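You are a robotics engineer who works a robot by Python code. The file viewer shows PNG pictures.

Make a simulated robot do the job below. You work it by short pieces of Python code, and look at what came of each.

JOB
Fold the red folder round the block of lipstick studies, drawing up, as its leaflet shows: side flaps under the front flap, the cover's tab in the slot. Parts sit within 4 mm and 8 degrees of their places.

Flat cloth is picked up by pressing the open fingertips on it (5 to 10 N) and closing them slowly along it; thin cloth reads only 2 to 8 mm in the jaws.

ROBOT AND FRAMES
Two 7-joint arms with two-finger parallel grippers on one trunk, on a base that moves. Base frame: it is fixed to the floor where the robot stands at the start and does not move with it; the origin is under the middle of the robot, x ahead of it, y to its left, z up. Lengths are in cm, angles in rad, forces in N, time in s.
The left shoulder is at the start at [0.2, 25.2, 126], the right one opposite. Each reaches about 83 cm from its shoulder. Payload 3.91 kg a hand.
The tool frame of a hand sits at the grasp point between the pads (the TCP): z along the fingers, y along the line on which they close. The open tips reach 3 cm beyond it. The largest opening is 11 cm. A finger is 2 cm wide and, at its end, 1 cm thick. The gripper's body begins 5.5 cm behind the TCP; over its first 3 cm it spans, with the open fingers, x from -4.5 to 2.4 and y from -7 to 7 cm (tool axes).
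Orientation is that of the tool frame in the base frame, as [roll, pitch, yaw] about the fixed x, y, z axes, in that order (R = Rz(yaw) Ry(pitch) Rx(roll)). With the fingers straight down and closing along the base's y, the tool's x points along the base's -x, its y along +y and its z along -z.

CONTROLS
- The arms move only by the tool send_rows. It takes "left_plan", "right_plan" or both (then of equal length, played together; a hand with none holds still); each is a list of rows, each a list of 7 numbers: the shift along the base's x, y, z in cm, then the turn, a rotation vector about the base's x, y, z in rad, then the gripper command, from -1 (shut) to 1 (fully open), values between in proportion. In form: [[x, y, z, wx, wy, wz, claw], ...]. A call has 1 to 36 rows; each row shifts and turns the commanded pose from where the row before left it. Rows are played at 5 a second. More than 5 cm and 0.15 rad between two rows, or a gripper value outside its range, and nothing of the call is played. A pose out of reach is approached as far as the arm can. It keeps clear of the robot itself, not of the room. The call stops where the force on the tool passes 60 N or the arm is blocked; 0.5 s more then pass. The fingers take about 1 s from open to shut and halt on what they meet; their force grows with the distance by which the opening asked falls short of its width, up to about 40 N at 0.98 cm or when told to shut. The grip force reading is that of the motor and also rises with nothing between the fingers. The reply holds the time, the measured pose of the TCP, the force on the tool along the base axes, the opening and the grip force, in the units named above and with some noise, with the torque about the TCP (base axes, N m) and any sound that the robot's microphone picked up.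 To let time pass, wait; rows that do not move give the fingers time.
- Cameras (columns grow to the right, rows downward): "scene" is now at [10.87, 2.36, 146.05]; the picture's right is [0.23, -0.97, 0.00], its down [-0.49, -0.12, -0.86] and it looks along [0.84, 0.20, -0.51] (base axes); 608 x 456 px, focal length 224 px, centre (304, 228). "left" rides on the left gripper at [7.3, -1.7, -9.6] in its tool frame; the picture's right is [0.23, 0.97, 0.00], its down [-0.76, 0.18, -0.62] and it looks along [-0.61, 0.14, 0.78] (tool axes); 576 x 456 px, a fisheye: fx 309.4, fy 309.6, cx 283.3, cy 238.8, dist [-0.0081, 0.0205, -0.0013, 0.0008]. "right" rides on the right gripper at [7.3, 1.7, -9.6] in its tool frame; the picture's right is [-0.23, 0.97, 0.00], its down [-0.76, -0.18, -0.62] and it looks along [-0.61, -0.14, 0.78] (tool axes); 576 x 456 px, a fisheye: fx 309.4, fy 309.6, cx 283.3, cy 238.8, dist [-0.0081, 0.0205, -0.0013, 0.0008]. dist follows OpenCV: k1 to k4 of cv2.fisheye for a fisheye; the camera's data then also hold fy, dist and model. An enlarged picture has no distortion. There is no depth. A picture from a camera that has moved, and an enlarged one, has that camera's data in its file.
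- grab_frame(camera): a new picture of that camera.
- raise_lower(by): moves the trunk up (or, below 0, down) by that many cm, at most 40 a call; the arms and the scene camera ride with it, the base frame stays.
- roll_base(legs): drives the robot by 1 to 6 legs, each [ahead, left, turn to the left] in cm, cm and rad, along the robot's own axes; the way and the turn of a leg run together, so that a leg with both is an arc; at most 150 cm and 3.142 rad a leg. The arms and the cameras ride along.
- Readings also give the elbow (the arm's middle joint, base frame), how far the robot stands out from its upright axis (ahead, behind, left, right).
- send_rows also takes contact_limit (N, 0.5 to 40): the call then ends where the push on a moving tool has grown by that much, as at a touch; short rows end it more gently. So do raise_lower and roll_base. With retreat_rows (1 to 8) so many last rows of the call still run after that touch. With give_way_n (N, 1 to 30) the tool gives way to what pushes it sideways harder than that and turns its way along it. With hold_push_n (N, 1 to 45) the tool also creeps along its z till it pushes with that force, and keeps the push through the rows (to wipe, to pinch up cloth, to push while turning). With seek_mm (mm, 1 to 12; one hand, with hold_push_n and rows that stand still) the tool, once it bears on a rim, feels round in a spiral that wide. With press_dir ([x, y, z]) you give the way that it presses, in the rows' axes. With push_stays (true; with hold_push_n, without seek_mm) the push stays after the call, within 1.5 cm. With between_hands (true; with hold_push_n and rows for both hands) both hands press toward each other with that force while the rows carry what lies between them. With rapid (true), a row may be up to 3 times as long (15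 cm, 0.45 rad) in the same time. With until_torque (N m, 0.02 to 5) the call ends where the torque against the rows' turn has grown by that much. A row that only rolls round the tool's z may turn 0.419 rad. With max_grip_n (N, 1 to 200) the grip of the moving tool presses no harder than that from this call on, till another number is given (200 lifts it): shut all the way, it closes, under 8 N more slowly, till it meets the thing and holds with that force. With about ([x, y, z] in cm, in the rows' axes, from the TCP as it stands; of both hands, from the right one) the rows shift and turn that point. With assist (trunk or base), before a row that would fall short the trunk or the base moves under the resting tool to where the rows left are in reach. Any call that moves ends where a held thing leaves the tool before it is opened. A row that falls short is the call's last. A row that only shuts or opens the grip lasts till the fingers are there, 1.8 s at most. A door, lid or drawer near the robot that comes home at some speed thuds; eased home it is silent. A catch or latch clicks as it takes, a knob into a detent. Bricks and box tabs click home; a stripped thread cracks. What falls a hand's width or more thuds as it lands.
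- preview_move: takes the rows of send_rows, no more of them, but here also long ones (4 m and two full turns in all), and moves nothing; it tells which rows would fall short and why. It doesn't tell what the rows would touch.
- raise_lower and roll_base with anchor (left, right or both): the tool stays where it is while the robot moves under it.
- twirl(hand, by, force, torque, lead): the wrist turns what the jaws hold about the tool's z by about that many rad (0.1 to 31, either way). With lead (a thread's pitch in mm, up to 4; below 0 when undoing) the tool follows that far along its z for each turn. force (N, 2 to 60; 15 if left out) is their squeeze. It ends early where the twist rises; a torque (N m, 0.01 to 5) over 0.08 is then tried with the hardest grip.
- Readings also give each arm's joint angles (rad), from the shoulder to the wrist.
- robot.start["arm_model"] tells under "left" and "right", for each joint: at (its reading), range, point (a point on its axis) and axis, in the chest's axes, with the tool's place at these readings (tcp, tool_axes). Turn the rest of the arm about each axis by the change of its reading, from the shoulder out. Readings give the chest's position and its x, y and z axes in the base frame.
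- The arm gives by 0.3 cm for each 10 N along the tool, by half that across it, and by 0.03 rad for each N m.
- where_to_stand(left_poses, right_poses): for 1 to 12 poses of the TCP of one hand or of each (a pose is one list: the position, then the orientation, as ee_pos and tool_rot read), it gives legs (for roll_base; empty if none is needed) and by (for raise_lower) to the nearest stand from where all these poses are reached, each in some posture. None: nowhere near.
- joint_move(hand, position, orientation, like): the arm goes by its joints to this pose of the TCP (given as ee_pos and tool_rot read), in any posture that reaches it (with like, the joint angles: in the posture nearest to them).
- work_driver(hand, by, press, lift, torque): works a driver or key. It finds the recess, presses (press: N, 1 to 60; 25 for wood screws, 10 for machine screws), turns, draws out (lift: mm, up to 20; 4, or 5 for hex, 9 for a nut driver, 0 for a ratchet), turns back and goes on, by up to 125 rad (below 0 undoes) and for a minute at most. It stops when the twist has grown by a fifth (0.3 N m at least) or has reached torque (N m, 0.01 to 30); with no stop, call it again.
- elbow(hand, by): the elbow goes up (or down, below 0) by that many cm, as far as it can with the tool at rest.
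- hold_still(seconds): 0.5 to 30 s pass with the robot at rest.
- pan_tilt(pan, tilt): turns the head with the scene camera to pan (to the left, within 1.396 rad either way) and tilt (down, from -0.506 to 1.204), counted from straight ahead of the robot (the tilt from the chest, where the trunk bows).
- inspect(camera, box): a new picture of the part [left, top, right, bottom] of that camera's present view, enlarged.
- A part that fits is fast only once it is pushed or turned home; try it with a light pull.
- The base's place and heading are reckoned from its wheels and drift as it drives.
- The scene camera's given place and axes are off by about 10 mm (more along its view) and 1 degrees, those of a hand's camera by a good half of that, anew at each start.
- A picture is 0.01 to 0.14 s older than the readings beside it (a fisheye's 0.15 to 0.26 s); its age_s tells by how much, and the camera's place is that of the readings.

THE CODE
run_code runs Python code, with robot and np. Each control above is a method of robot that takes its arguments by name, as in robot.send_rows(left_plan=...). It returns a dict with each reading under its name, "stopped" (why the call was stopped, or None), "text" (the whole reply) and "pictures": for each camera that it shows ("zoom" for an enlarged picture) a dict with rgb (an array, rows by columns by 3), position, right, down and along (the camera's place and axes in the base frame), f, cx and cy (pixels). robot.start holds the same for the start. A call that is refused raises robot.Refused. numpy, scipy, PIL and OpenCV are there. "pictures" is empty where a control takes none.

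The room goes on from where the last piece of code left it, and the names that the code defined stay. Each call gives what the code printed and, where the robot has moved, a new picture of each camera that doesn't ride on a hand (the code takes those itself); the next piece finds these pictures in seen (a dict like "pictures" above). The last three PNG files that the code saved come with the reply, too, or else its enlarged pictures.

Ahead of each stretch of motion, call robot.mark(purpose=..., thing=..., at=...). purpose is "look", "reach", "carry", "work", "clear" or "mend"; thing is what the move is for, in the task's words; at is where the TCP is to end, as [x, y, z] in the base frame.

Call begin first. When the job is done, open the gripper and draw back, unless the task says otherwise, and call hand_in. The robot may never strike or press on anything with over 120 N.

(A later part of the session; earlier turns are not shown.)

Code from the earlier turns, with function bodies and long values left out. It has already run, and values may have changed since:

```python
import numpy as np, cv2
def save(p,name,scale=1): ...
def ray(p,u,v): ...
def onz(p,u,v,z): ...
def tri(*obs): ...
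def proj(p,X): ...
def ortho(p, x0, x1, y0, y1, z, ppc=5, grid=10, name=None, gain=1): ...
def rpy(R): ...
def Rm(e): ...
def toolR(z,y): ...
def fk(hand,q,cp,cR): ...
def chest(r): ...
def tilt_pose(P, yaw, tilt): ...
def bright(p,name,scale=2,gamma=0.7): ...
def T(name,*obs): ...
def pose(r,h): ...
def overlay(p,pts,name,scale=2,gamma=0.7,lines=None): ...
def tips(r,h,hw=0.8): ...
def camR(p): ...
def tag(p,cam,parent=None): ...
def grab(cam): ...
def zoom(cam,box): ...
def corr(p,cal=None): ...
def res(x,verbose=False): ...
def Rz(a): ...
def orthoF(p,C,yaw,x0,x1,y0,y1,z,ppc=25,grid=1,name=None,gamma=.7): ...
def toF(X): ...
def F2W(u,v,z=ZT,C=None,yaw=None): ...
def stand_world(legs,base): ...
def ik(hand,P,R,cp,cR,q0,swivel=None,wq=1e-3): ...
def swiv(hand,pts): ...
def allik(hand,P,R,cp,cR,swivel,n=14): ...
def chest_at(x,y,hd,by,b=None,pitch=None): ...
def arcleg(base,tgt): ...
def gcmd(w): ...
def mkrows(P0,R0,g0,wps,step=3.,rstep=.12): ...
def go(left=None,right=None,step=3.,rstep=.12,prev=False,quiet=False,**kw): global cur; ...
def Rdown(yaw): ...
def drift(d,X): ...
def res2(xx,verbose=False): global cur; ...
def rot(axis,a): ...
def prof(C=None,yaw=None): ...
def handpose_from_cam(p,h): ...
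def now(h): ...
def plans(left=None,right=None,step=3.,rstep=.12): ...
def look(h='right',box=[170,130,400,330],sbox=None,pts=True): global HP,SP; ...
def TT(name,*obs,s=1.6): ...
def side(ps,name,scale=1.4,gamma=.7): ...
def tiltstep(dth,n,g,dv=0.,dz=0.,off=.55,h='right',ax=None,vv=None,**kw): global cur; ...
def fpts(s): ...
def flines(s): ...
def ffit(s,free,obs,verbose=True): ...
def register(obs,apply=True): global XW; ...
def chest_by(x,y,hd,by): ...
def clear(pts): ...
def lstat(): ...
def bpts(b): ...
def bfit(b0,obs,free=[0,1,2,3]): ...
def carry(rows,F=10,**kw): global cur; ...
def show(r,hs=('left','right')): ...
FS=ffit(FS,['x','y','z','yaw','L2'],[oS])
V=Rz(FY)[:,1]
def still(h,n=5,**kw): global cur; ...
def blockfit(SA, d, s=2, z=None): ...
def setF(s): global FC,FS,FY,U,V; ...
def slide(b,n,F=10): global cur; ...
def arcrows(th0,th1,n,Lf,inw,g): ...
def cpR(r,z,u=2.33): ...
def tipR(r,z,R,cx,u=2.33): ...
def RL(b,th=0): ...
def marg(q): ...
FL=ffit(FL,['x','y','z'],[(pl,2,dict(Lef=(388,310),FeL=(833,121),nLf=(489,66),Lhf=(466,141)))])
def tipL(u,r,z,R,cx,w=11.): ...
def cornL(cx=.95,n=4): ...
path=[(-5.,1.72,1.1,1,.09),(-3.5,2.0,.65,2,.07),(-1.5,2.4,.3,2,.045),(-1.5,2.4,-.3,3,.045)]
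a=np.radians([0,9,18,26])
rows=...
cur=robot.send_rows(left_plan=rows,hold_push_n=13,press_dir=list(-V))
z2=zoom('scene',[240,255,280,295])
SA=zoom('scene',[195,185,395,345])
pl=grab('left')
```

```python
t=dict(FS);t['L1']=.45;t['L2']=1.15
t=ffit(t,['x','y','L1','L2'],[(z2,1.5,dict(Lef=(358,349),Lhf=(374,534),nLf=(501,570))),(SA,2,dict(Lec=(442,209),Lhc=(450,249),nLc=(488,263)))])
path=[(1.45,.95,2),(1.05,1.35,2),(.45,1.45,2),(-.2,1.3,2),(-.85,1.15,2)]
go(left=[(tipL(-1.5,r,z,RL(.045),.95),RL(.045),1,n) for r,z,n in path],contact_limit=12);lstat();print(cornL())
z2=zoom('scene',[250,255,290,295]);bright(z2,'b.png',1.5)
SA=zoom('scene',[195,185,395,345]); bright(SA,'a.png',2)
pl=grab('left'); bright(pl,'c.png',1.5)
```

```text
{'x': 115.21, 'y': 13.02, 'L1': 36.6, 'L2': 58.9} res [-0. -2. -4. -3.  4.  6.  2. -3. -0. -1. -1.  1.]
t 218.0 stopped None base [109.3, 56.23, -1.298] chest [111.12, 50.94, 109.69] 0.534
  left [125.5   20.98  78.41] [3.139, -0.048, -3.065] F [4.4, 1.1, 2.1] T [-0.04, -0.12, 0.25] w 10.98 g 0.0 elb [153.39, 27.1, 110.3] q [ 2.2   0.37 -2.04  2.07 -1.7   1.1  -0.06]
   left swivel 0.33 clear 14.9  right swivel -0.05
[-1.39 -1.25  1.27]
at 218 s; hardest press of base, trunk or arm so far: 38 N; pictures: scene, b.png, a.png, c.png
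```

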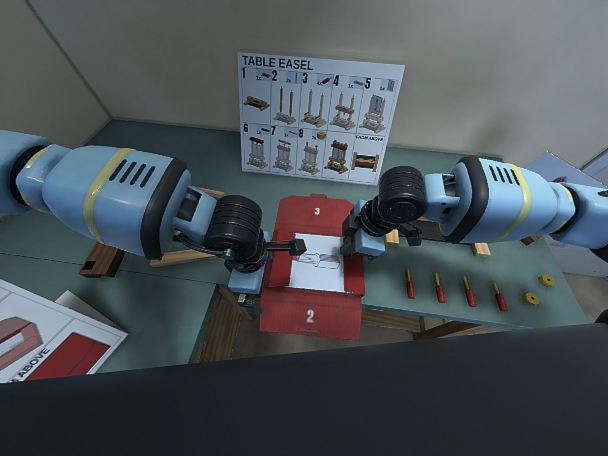

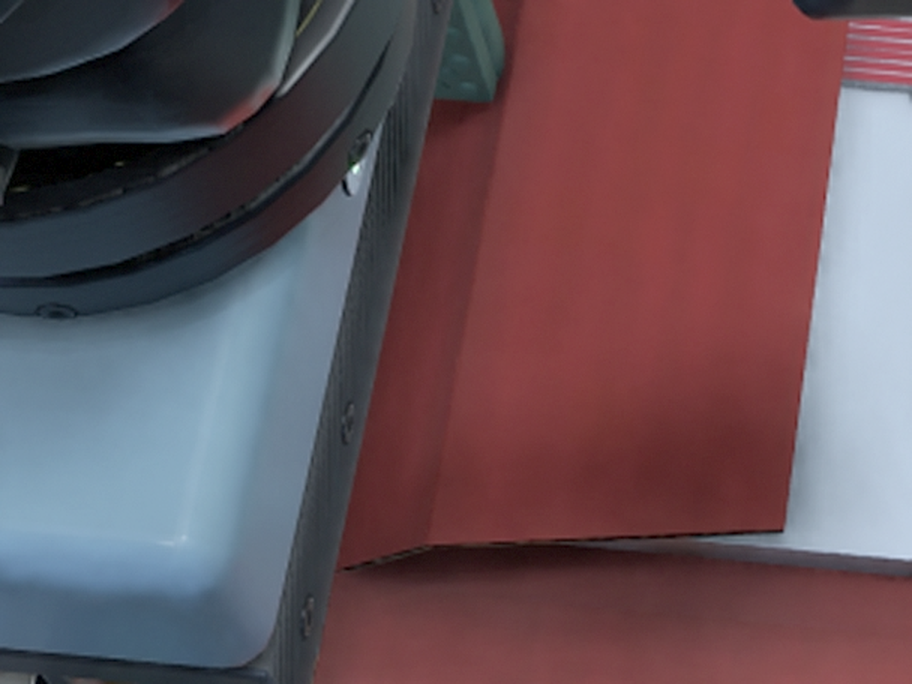

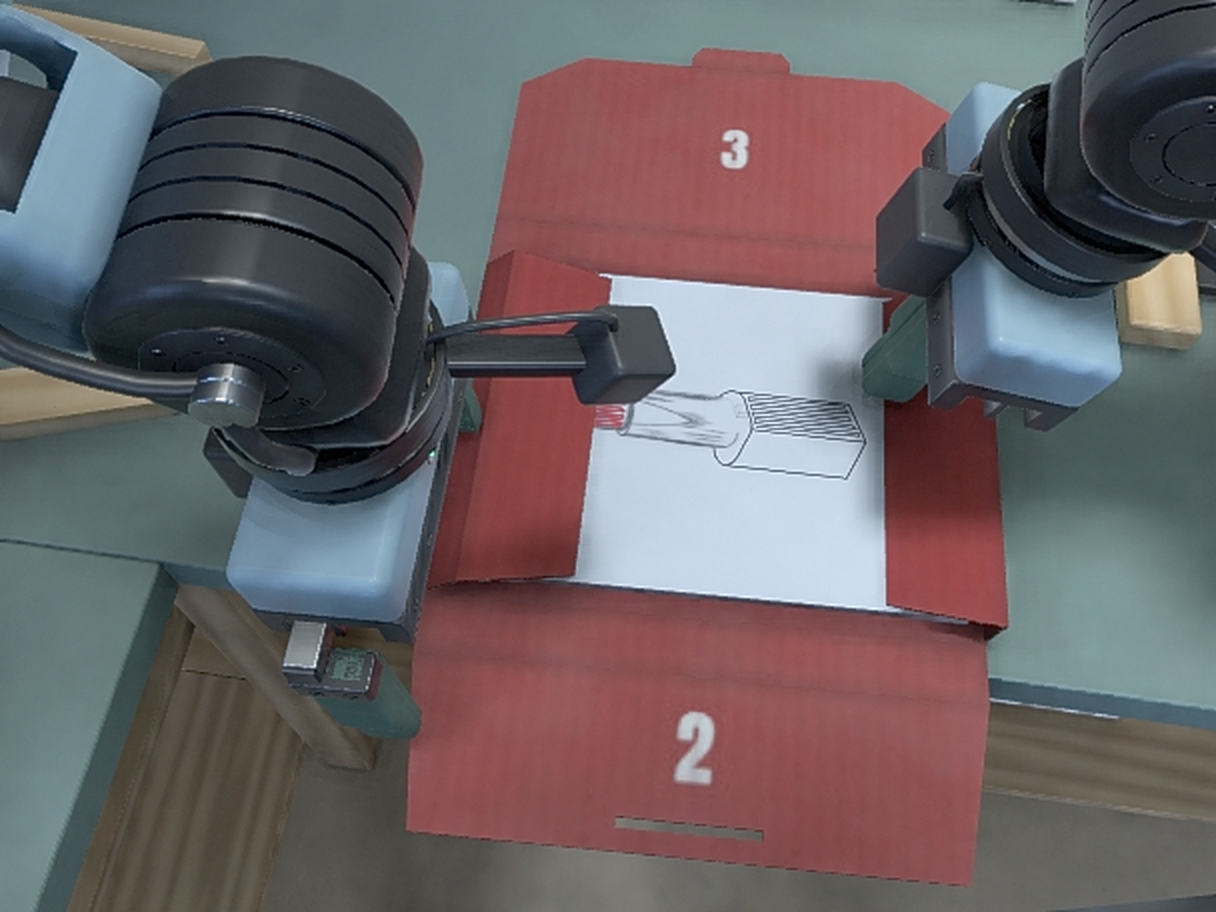

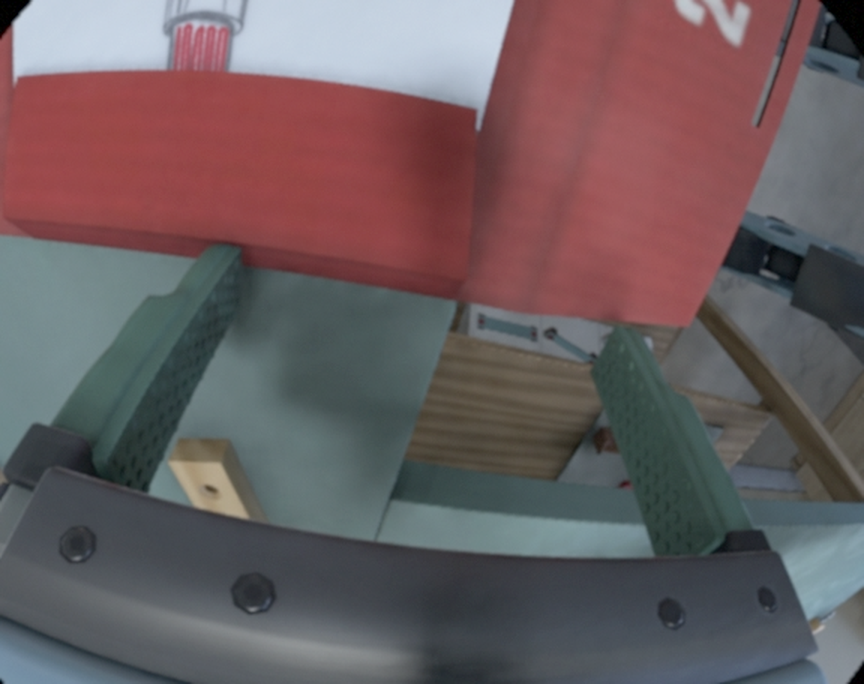

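```python
t=dict(FS);t['L1']=2.3;t['L2']=1.
t=ffit(t,['x','y','L1','L2'],[(z2,1.5,dict(Lef=(783,529),Lhf=(430,545))),(SA,2,dict(Lec=(611,278),Lhc=(513,251),nLc=(488,263),FeL=(408,830),FeR=(972,884)))])
o=fpts(t);print(toF(o['Lef']),toF(o['Lhf']))
FLt=dict(FL);FLt['L1']=2.3;FLt['L2']=1.
FLt=ffit(FLt,['x','y','z','L1','L2'],[(pl,1.5,dict(Lef=(476,110),Lec=(18,77),FeL=(690,326),nLf=(458,299),Lhf=(467,278),Lhc=(5,218)))])
o=fpts(FLt);print(toF(np.array([FLt['x'],FLt['y'],FLt['z']])),toF(o['Lef']),toF(o['Lhf']))
```

```text
{'x': 115.27, 'y': 12.97, 'L1': 137.5, 'L2': 48.5} res [-0. -1.  0. -1.  1.  1.  3. -0. -2.  0.  1.  1. -2.  3.]
[-6.83  5.14  0.88] [-7.61  9.59  1.35]
{'x': 115.29, 'y': 13.23, 'z': 74.04, 'L1': 136.1, 'L2': 51.3} res [ 3.  1.  1. -1. -0. -3. -5.  2.  1.  2. -1. -2.]
[-0.25 -0.01  0.13] [-7.1   5.23  0.95] [-7.88  9.67  1.52]
at 218 s; hardest press of base, trunk or arm so far: 38 N; pictures: none, as the robot has not moved
```

```python
robot.mark(purpose='work',thing='left side flap',at=list(map(float,tipL(-6.05,-4.1,2.15,RL(.1),.95))))
path=[(-1.8,-.55,2.0,2,.05),(-2.7,-1.2,2.7,2,.06),(-4.,-2.6,3.0,2,.08),(-5.2,-3.7,2.6,2,.1),(-6.05,-4.1,2.1,2,.1)]
go(left=[(tipL(u,r,z,RL(b),.95),RL(b),1,n) for u,r,z,n,b in path],contact_limit=10);lstat();print(cornL())
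z2=zoom('scene',[250,255,290,295]);bright(z2,'b.png',1.5)
SA=zoom('scene',[195,185,395,345]); bright(SA,'a.png',2)
pl=grab('left'); bright(pl,'c.png',1.5)
```

```text
t 221.2 stopped None base [109.3, 56.23, -1.298] chest [111.06, 50.87, 110.03] 0.53
  left [122.14  25.36  79.19] [3.138, -0.109, -3.057] F [-0.5, -0.6, 1.6] T [-0.07, 0.0, 0.0] w 10.99 g 0.0 elb [152.39, 26.9, 109.94] q [ 2.17  0.34 -2.02  2.2  -1.79  1.08  0.13]
   left swivel 0.28 clear 15.5  right swivel -0.05
[-5.9  -4.31  1.87]
at 221 s; hardest press of base, trunk or arm so far: 38 N; pictures: scene, b.png, a.png, c.png
```

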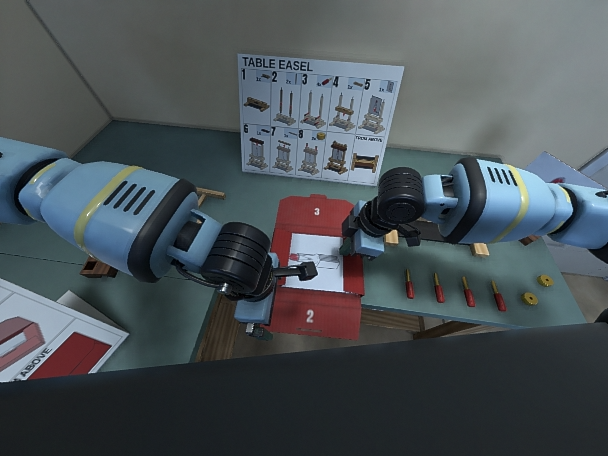

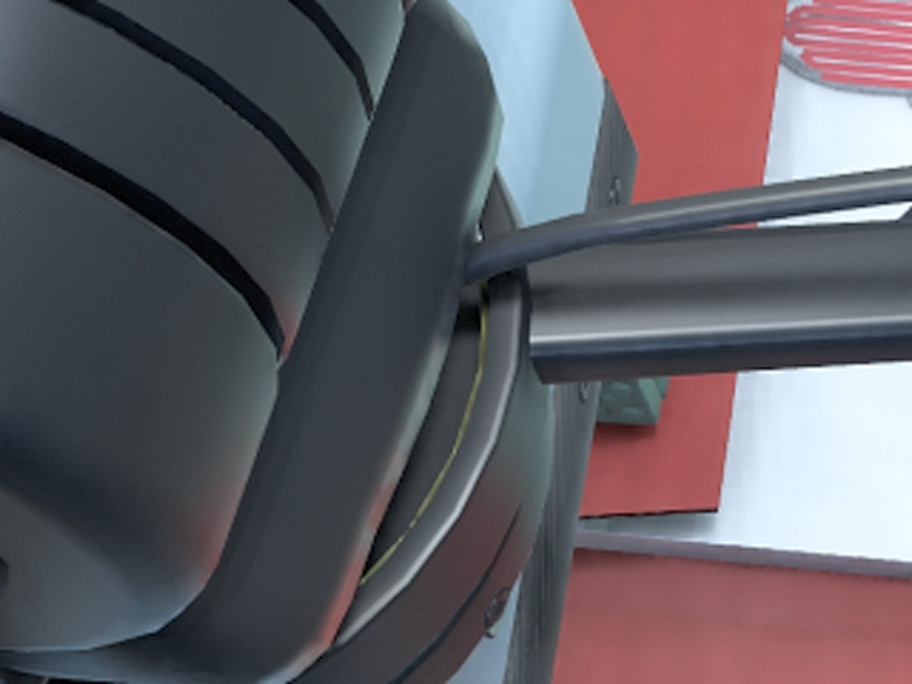

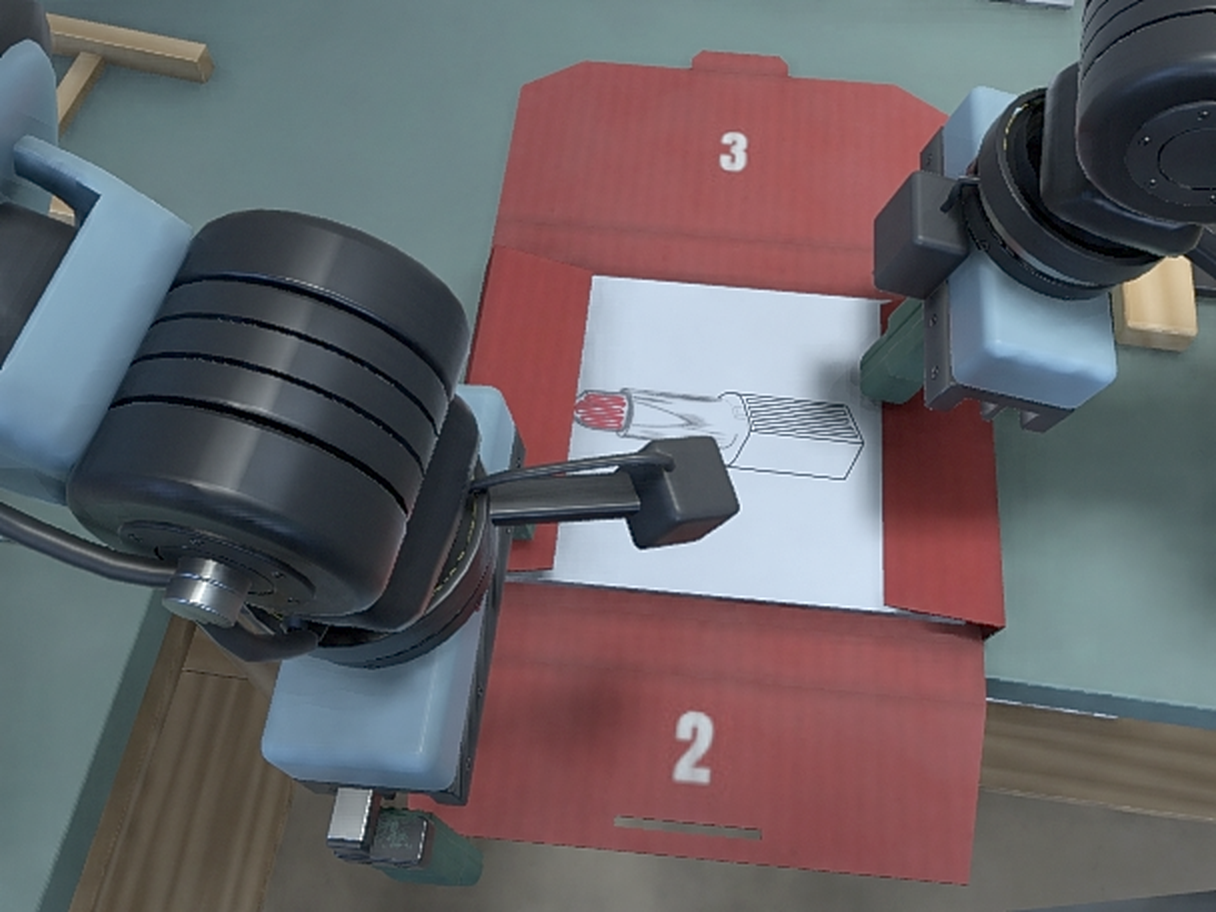

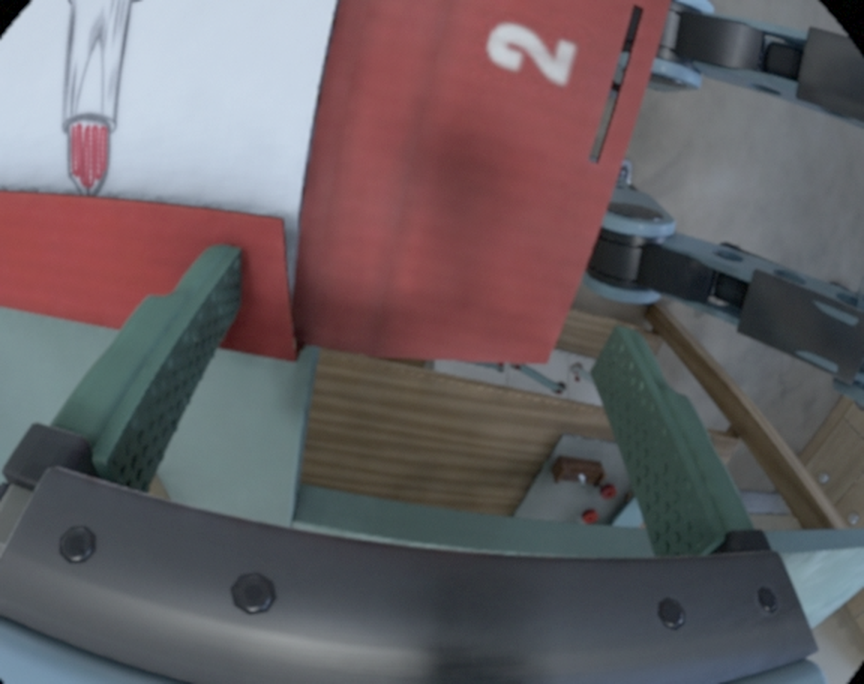

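```python
t=dict(FS);t['L1']=1.8;t['L2']=1.5
t=ffit(t,['x','y','L1','L2'],[(z2,1.5,dict(Lef=(718,510))),(SA,2,dict(Lec=(593,271),Lhc=(494,247),FeR=(968,884),CsL=(522,87),CeR=(895,86)))])
o=fpts(t);print(toF(o['Lef']),toF(o['Lhf']))
FLt=ffit(FLt,['x','y','z','L1','L2'],[(pl,1.5,dict(Lef=(284,218),FeL=(548,362),nLf=(304,347),Lhf=(297,360),FhL=(375,358),slotL=(594,162),slotR=(638,7)))])
o=fpts(FLt);print(toF(np.array([FLt['x'],FLt['y'],FLt['z']])),toF(o['Lef']),toF(o['Lhf']))
P,R=now('left');print('FeL in tool',R.T@(o['FeL']-P))
z=zoom('left',[120,120,260,260]);bright(z,'a.png',1.5)
```

```text
{'x': 115.28, 'y': 12.95, 'L1': 109.8, 'L2': 76.0} res [-1. -1.  0.  2.  3. -2. -1.  1. -1.  2.  2.  2.]
[-6.81  5.95  1.42] [-7.59 10.4   1.88]
{'x': 115.23, 'y': 13.31, 'z': 73.8, 'L1': 110.9, 'L2': 68.9} res [ 0.  0.  1.  1.  3.  1. -0. -0. -3.  0. -1. -2. -0. -0.]
[-0.33 -0.06 -0.1 ] [-7.18  5.88  1.78] [-7.96 10.35  1.77]
FeL in tool [-2.37  5.05  5.03]
at 221 s; hardest press of base, trunk or arm so far: 38 N; pictures: a.png
```

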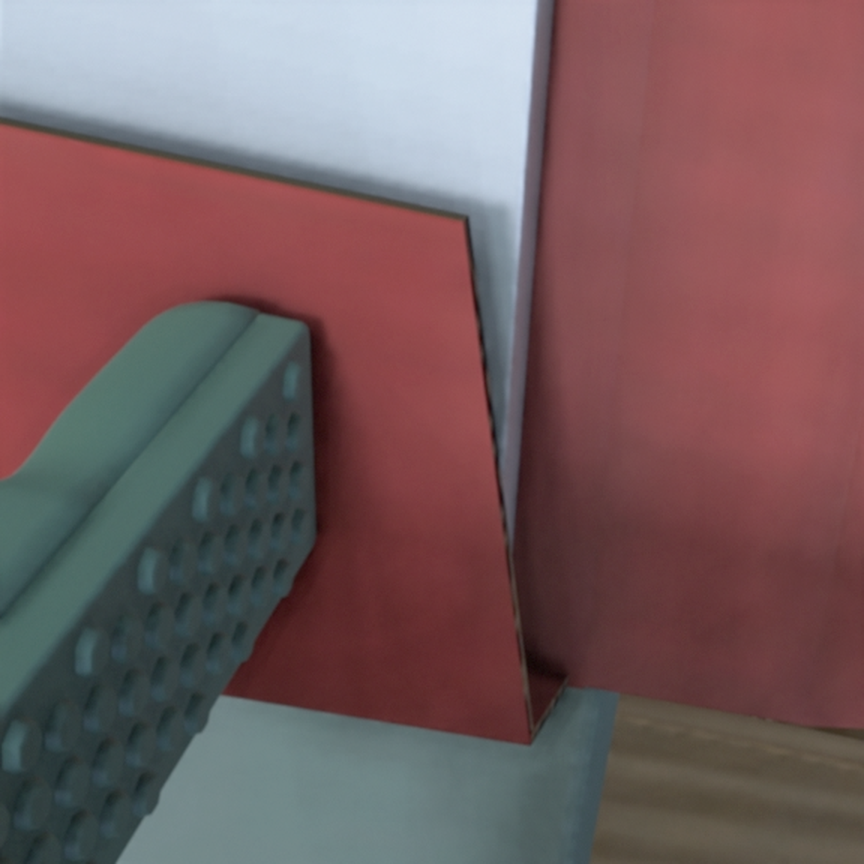

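```python
rows=[list(V*.25)+[0,0,0,1]]*3+[[0,0,0,0,0,0,1]]*5
cur=robot.send_rows(left_plan=rows);show(cur,['left']);print([l for l in cur['text'].split('\n') if 'mean' in l]);print(cornL())
SA=zoom('scene',[195,185,395,345]); bright(SA,'a.png',2)
pl=grab('left'); bright(pl,'c.png',1.5)
```

```text
t 222.9 stopped None base [109.3, 56.23, -1.298] chest [111.05, 50.87, 110.03] 0.53
  left [123.04  25.5   79.19] [3.139, -0.111, -3.061] F [-1.0, -0.9, 2.2] T [-0.14, 0.05, -0.07] w 10.99 g 0.1 elb [153.66, 27.64, 110.0] q [ 2.17  0.37 -2.02  2.22 -1.79  1.08  0.12]
['left_mean force: [-1.15, -0.76, 2.42]', 'right_mean force: [0.19, 1.31, 27.14]']
[-6.21 -3.61  2.07]
at 223 s; hardest press of base, trunk or arm so far: 38 N; pictures: scene, a.png, c.png
```

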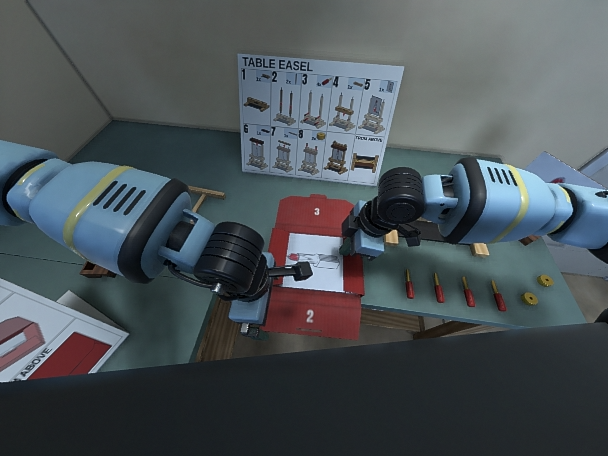

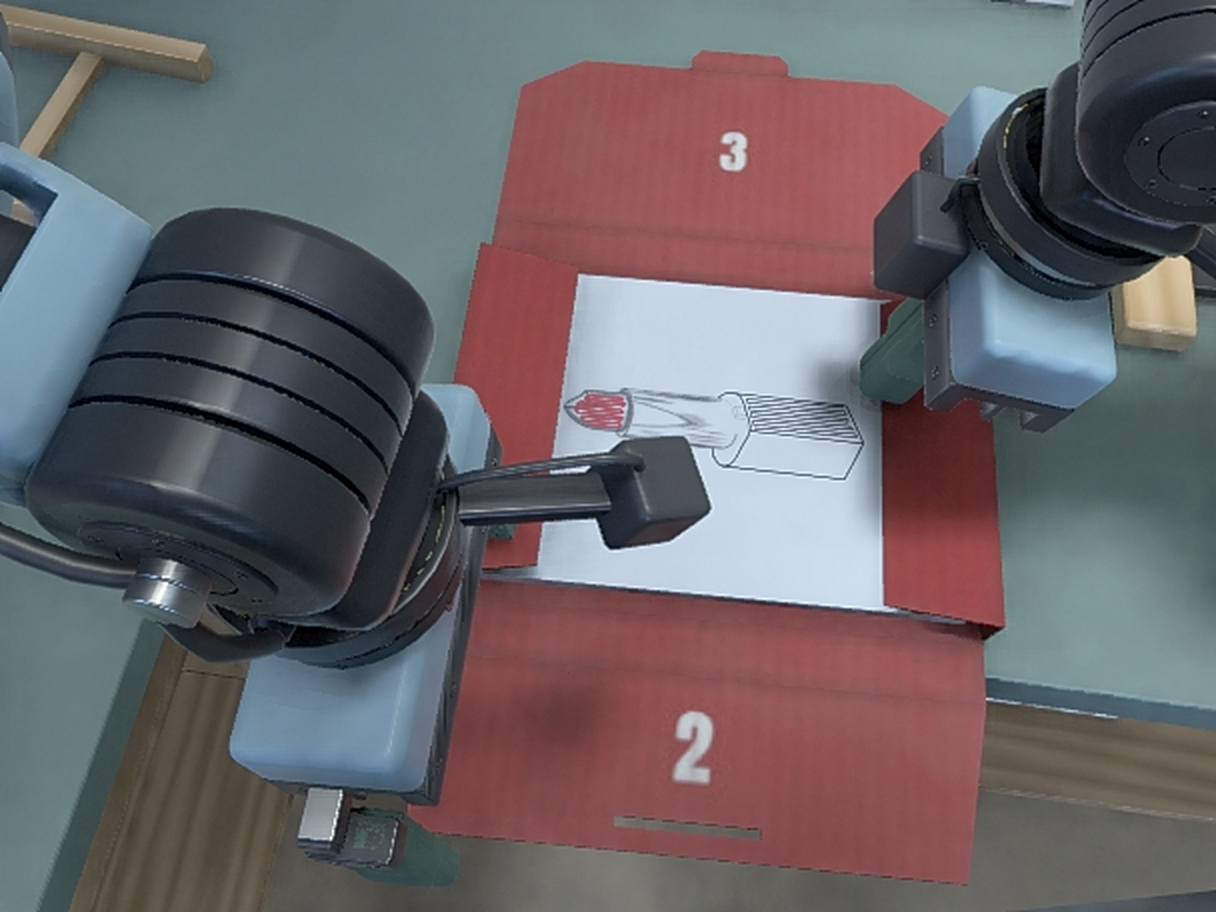

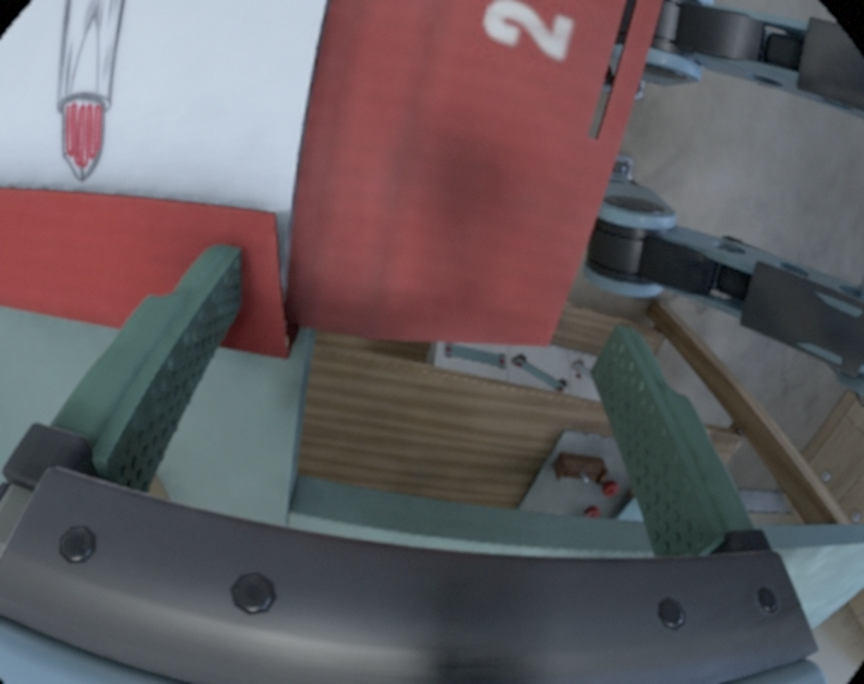

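```python
rows=[[0,0,0,0,0,0,1]]*2+[list(V*.29)+[0,0,0,1]]*4
cur=robot.send_rows(left_plan=rows,hold_push_n=8,press_dir=[0,0,-1]);show(cur,['left']);print(cornL())
SA=zoom('scene',[195,185,395,345]); bright(SA,'a.png',2)
pl=grab('left'); bright(pl,'c.png',1.5)
```

```text
t 224.6 stopped None base [109.3, 56.23, -1.298] chest [111.05, 50.87, 110.03] 0.53
  left [124.09  25.55  78.73] [3.141, -0.113, -3.061] F [-1.6, -0.6, 2.7] T [-0.21, 0.02, -0.08] w 10.99 g 0.1 elb [154.44, 28.06, 109.56] q [ 2.17  0.4  -2.04  2.23 -1.81  1.07  0.1 ]
[-6.13 -2.45  1.57]
at 225 s; hardest press of base, trunk or arm so far: 38 N; pictures: scene, a.png, c.png
```

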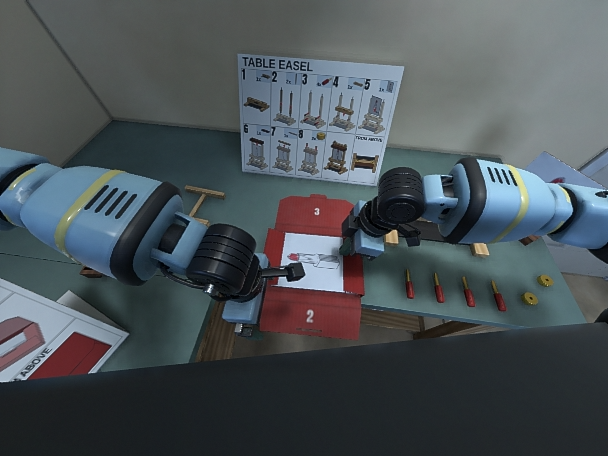

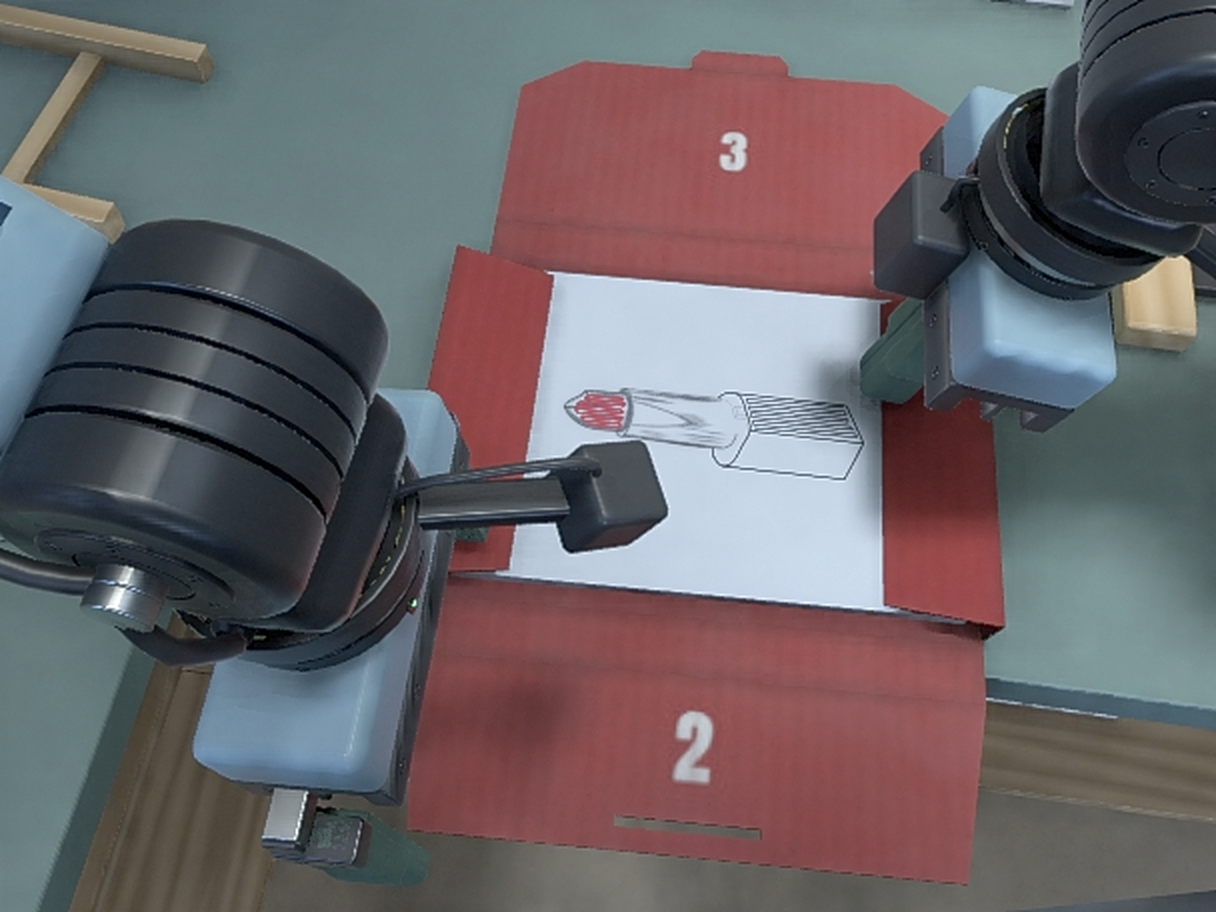

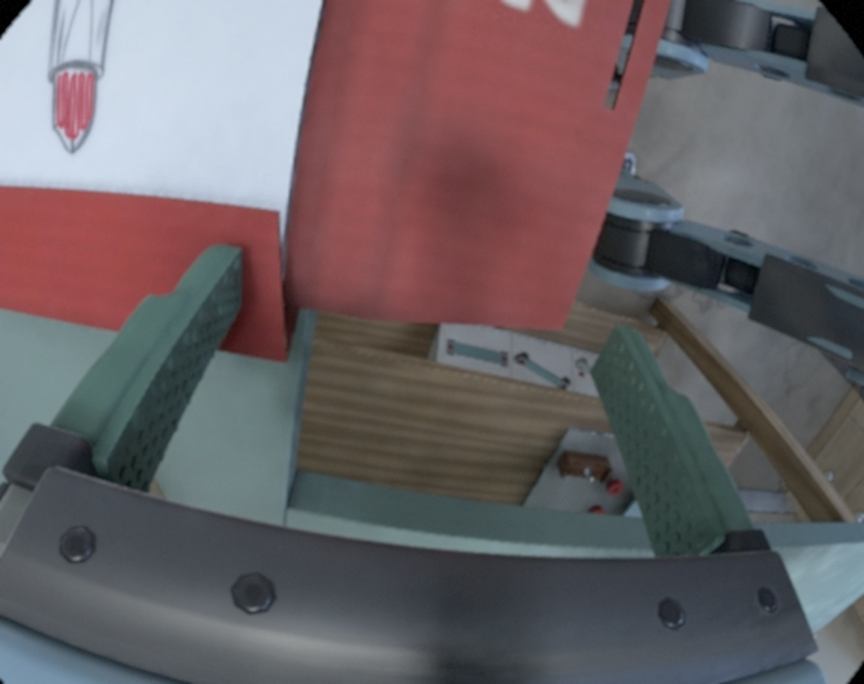

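```python
t=ffit(t,['x','y','L1','L2'],[(SA,2,dict(Lef=(510,569),Lec=(553,275),Lhc=(458,247),FeR=(968,884),FeL=(408,830),CsL=(522,87),CeR=(895,86)))])
go(left=[(tipL(-6.1,-2.95,2.0,RL(.1),.95),RL(.1),1,2),(tipL(-6.1,-3.55,2.2,RL(.1),.95),RL(.1),1,2),(None,None,1,5)]);print([l for l in cur['text'].split('\n') if 'mean' in l]);print(cornL())
SA=zoom('scene',[195,185,395,345]); bright(SA,'a.png',2)
pl=grab('left'); bright(pl,'c.png',1.5)
```

```text
{'x': 115.28, 'y': 12.94, 'L1': 57.3, 'L2': 132.1} res [-2. -1.  1.  0.  1. -3. -2.  1.  1. -0. -1.  2.  2.  2.]
t 226.5 stopped None base [109.3, 56.23, -1.298] chest [111.05, 50.88, 110.03] 0.53
  left [122.98  25.51  79.06] [3.139, -0.097, -3.046] F [0.6, 0.0, 1.3] T [-0.04, 0.01, 0.02] w 10.98 g 0.0 elb [153.21, 27.29, 109.77] q [ 2.17  0.36 -2.02  2.21 -1.79  1.1   0.14]
['left_mean force: [-0.17, 0.39, 1.41]', 'right_mean force: [-1.43, 1.71, 27.36]']
[-6.08 -3.43  2.07]
at 227 s; hardest press of base, trunk or arm so far: 38 N; pictures: scene, a.png, c.png
```

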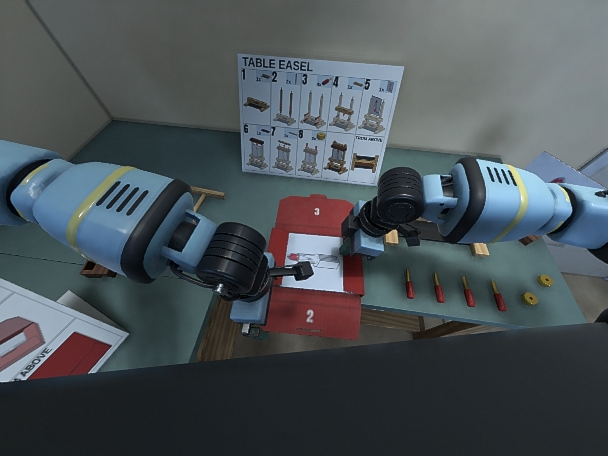

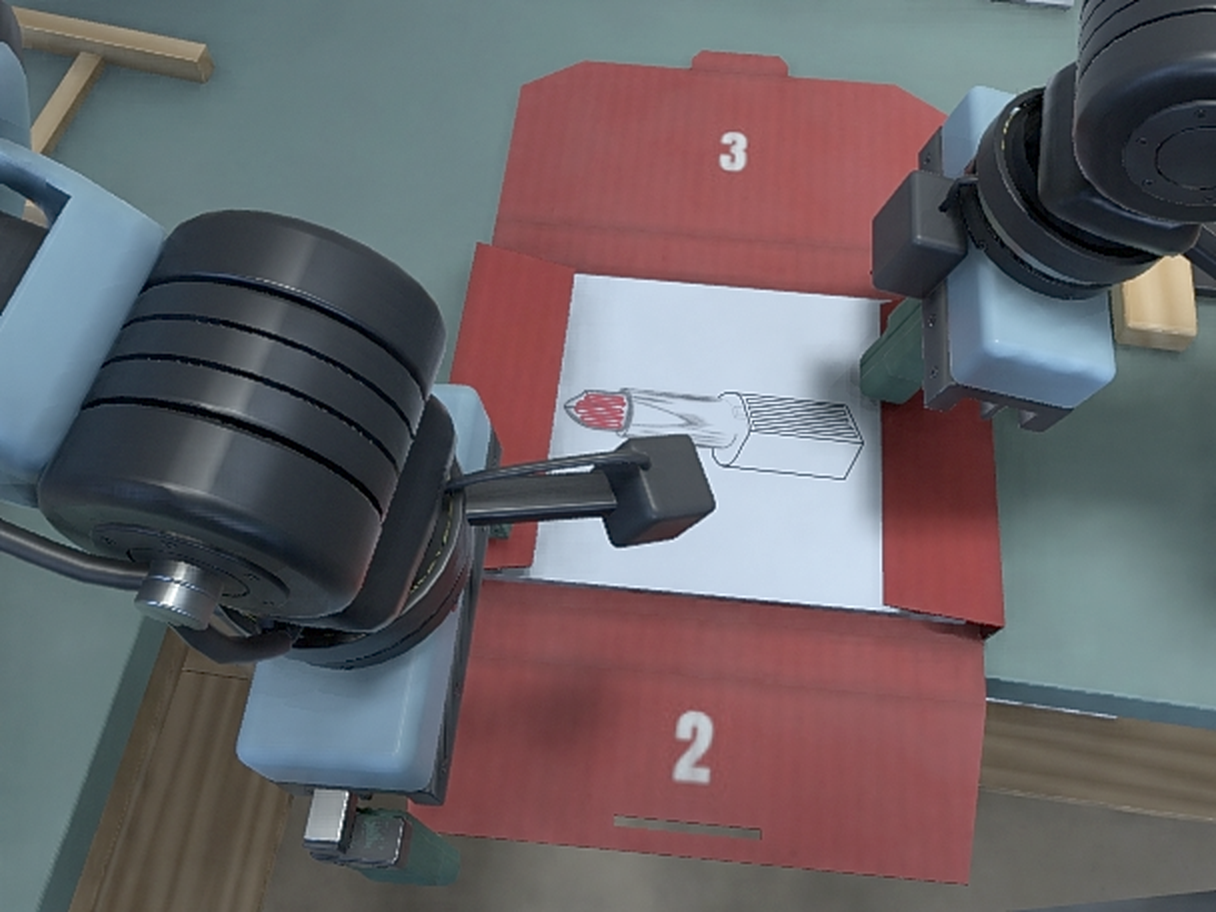

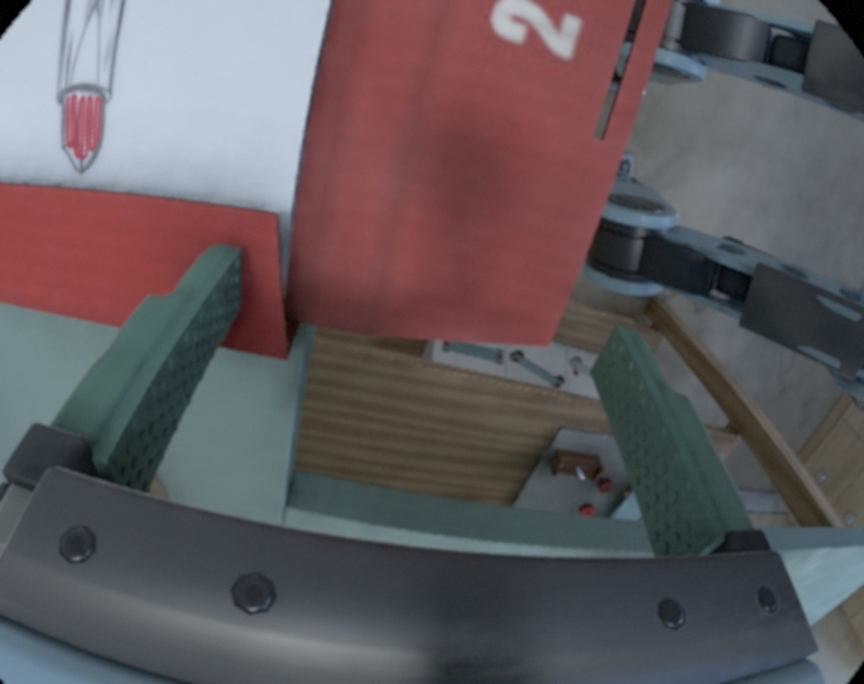

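```python
def poseA(uA,th,w,z=1.9,r=-1.65,b=.1):
    R=RL(b,th);return tipL(uA,r,z,R,-.95,w),R
wp=[(*poseA(-6.3,-.15,11),1,2),(*poseA(-6.2,-.3,11),1,2),(*poseA(-5.7,-.5,11),1,3)]
go(left=wp,prev=True)
robot.mark(purpose='reach',thing='front flap',at=list(map(float,wp[-1][0])))
go(left=wp,contact_limit=6) if False else go(left=wp);lstat();print(cornL(-.95))
SA=zoom('scene',[195,185,395,345]); bright(SA,'a.png',2)
pl=grab('left'); bright(pl,'c.png',1.5)
```

```text
every row is in reach
t 228.4 stopped None base [109.3, 56.23, -1.298] chest [111.03, 50.97, 109.61] 0.534
  left [122.88  25.97  76.26] [-2.648, -0.082, -3.097] F [0.2, 0.2, 0.6] T [-0.06, -0.01, -0.01] w 10.99 g 0.0 elb [150.42, 26.2, 105.32] q [ 2.06  0.27 -2.18  2.4  -2.57  1.39  0.61]
   left swivel 0.26 clear 14.9  right swivel -0.05
[-5.64 -1.59  1.85]
at 228 s; hardest press of base, trunk or arm so far: 38 N; pictures: scene, a.png, c.png
```

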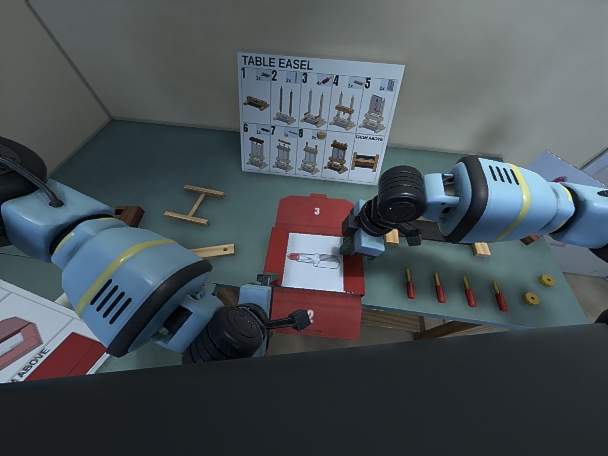

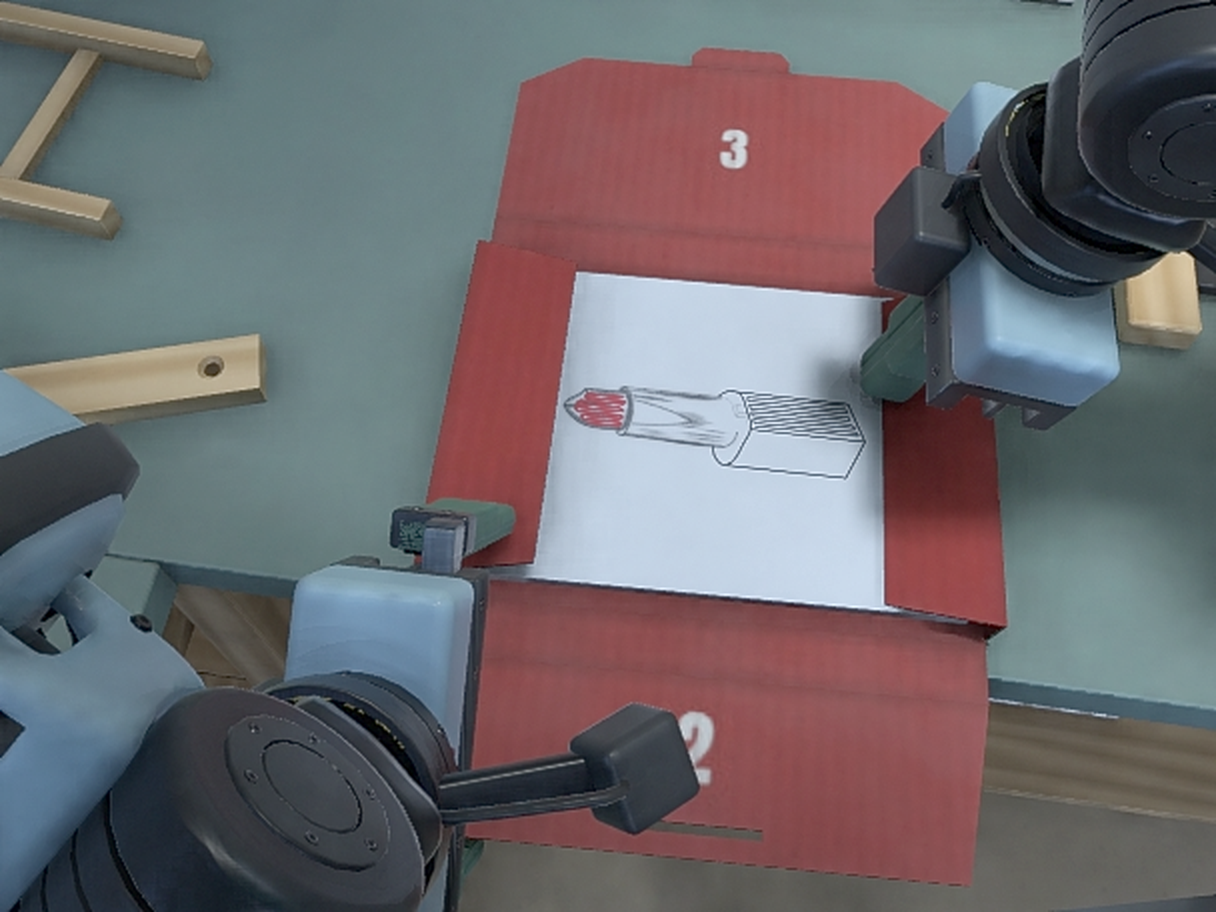

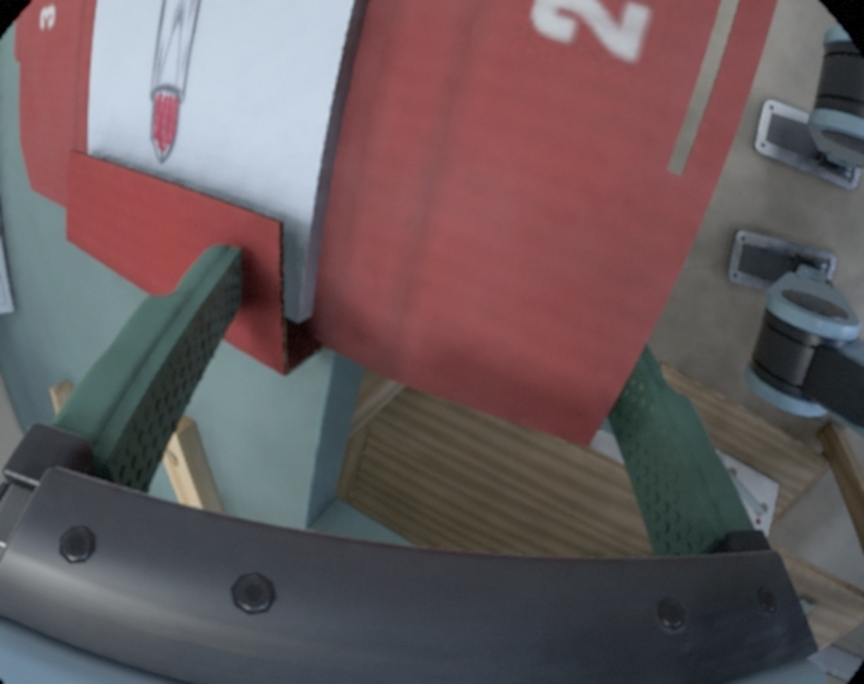

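```python
robot.mark(purpose='work',thing='front flap',at=list(map(float,poseA(5,.05,9.3)[0])))
g=gcmd(9.3)
P,R=poseA(-5.35,-.5,10.55)
go(left=[(P,R,g,1),(None,None,g,4)],max_grip_n=2.5);print([l for l in cur['text'].split('\n') if 'mean' in l])
pl=grab('left'); bright(pl,'c.png',1.5)
P,R=now('left')
FLt=ffit(FLt,['x','y','z'],[(pl,1.5,dict(FeL=(588,445),nLf=(322,347),slotL=(676,173)))],verbose=False);print(R.T@(fpts(FLt)['FeL']-P))
```

```text
t 229.5 stopped None base [109.3, 56.24, -1.298] chest [110.95, 50.89, 109.65] 0.535
  left [122.87  25.65  76.37] [-2.637, -0.091, -3.099] F [-0.5, 2.1, 1.6] T [0.0, 0.0, 0.0] w 9.61 g 1.4 elb [151.12, 25.78, 105.79] q [ 2.07  0.27 -2.19  2.4  -2.58  1.38  0.61]
['left_mean force: [-0.7, 1.35, 0.66]', 'right_mean force: [-0.59, 1.51, 26.67]']
[-1.21  4.72 -0.1 ]
at 230 s; hardest press of base, trunk or arm so far: 38 N; pictures: scene, c.png
```

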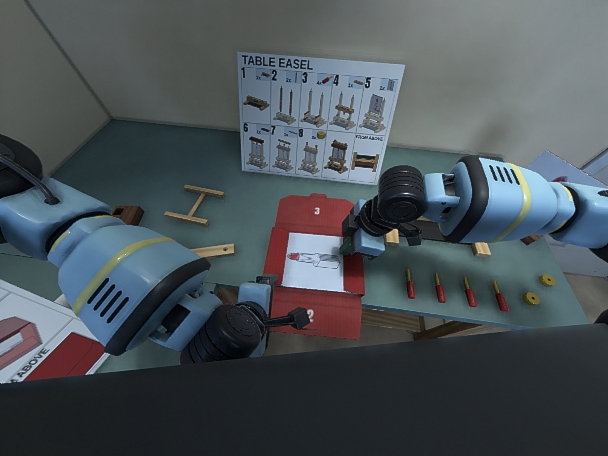

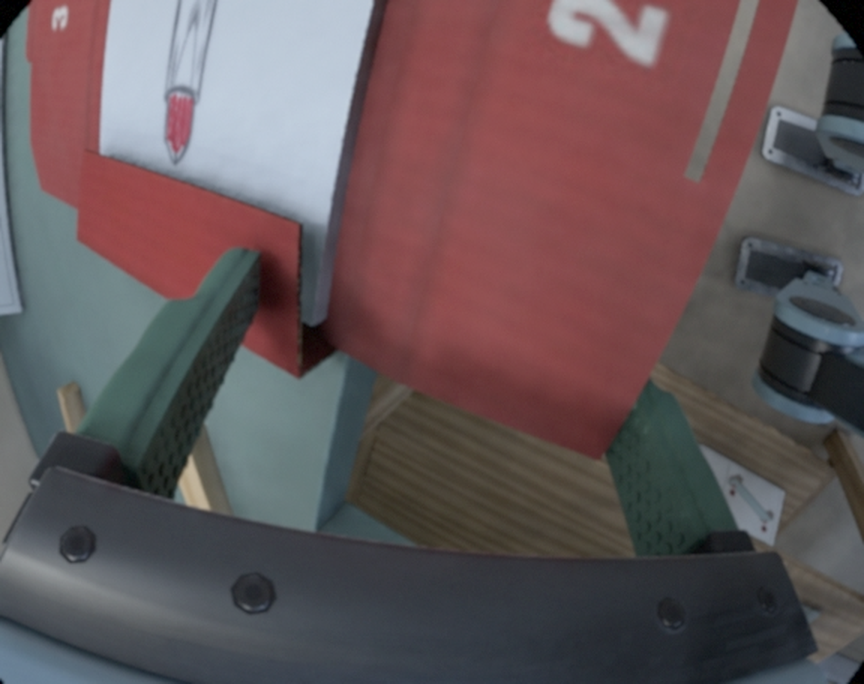

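```python
FLt=ffit(FLt,['x','y','z','F1','F2','L1','L2'],[(pl,1.5,dict(FeL=(603,458),nLf=(337,350),slotL=(694,180),FhL=(412,390),Lhf=(301,377),Lef=(301,224),Lec=(85,151),Lhc=(77,239)))])
print(toF(np.array([FLt['x'],FLt['y'],FLt['z']])))
print(R.T@(fpts(FLt)['FeL']-P),toF(fpts(FLt)['FeL']),cornL(-.95))
SA=zoom('scene',[195,185,395,345]); bright(SA,'a.png',2)
z=zoom('left',[330,200,510,370]);bright(z,'b.png',1.5)
```

```text
{'x': 115.43, 'y': 13.19, 'z': 74.07, 'F1': -4.3, 'F2': 8.7, 'L1': 93.1, 'L2': 89.8} res [ 3.  1.  5.  6. -1. -0. -7. -6.  1.  1.  1.  0. -1. -2.  1. -0.]
[-0.19  0.13  0.16]
[-1.2   5.09 -0.47] [-16.57  10.1    0.47] [-5.95 -1.58  1.87]
at 230 s; hardest press of base, trunk or arm so far: 38 N; pictures: a.png, b.png
```

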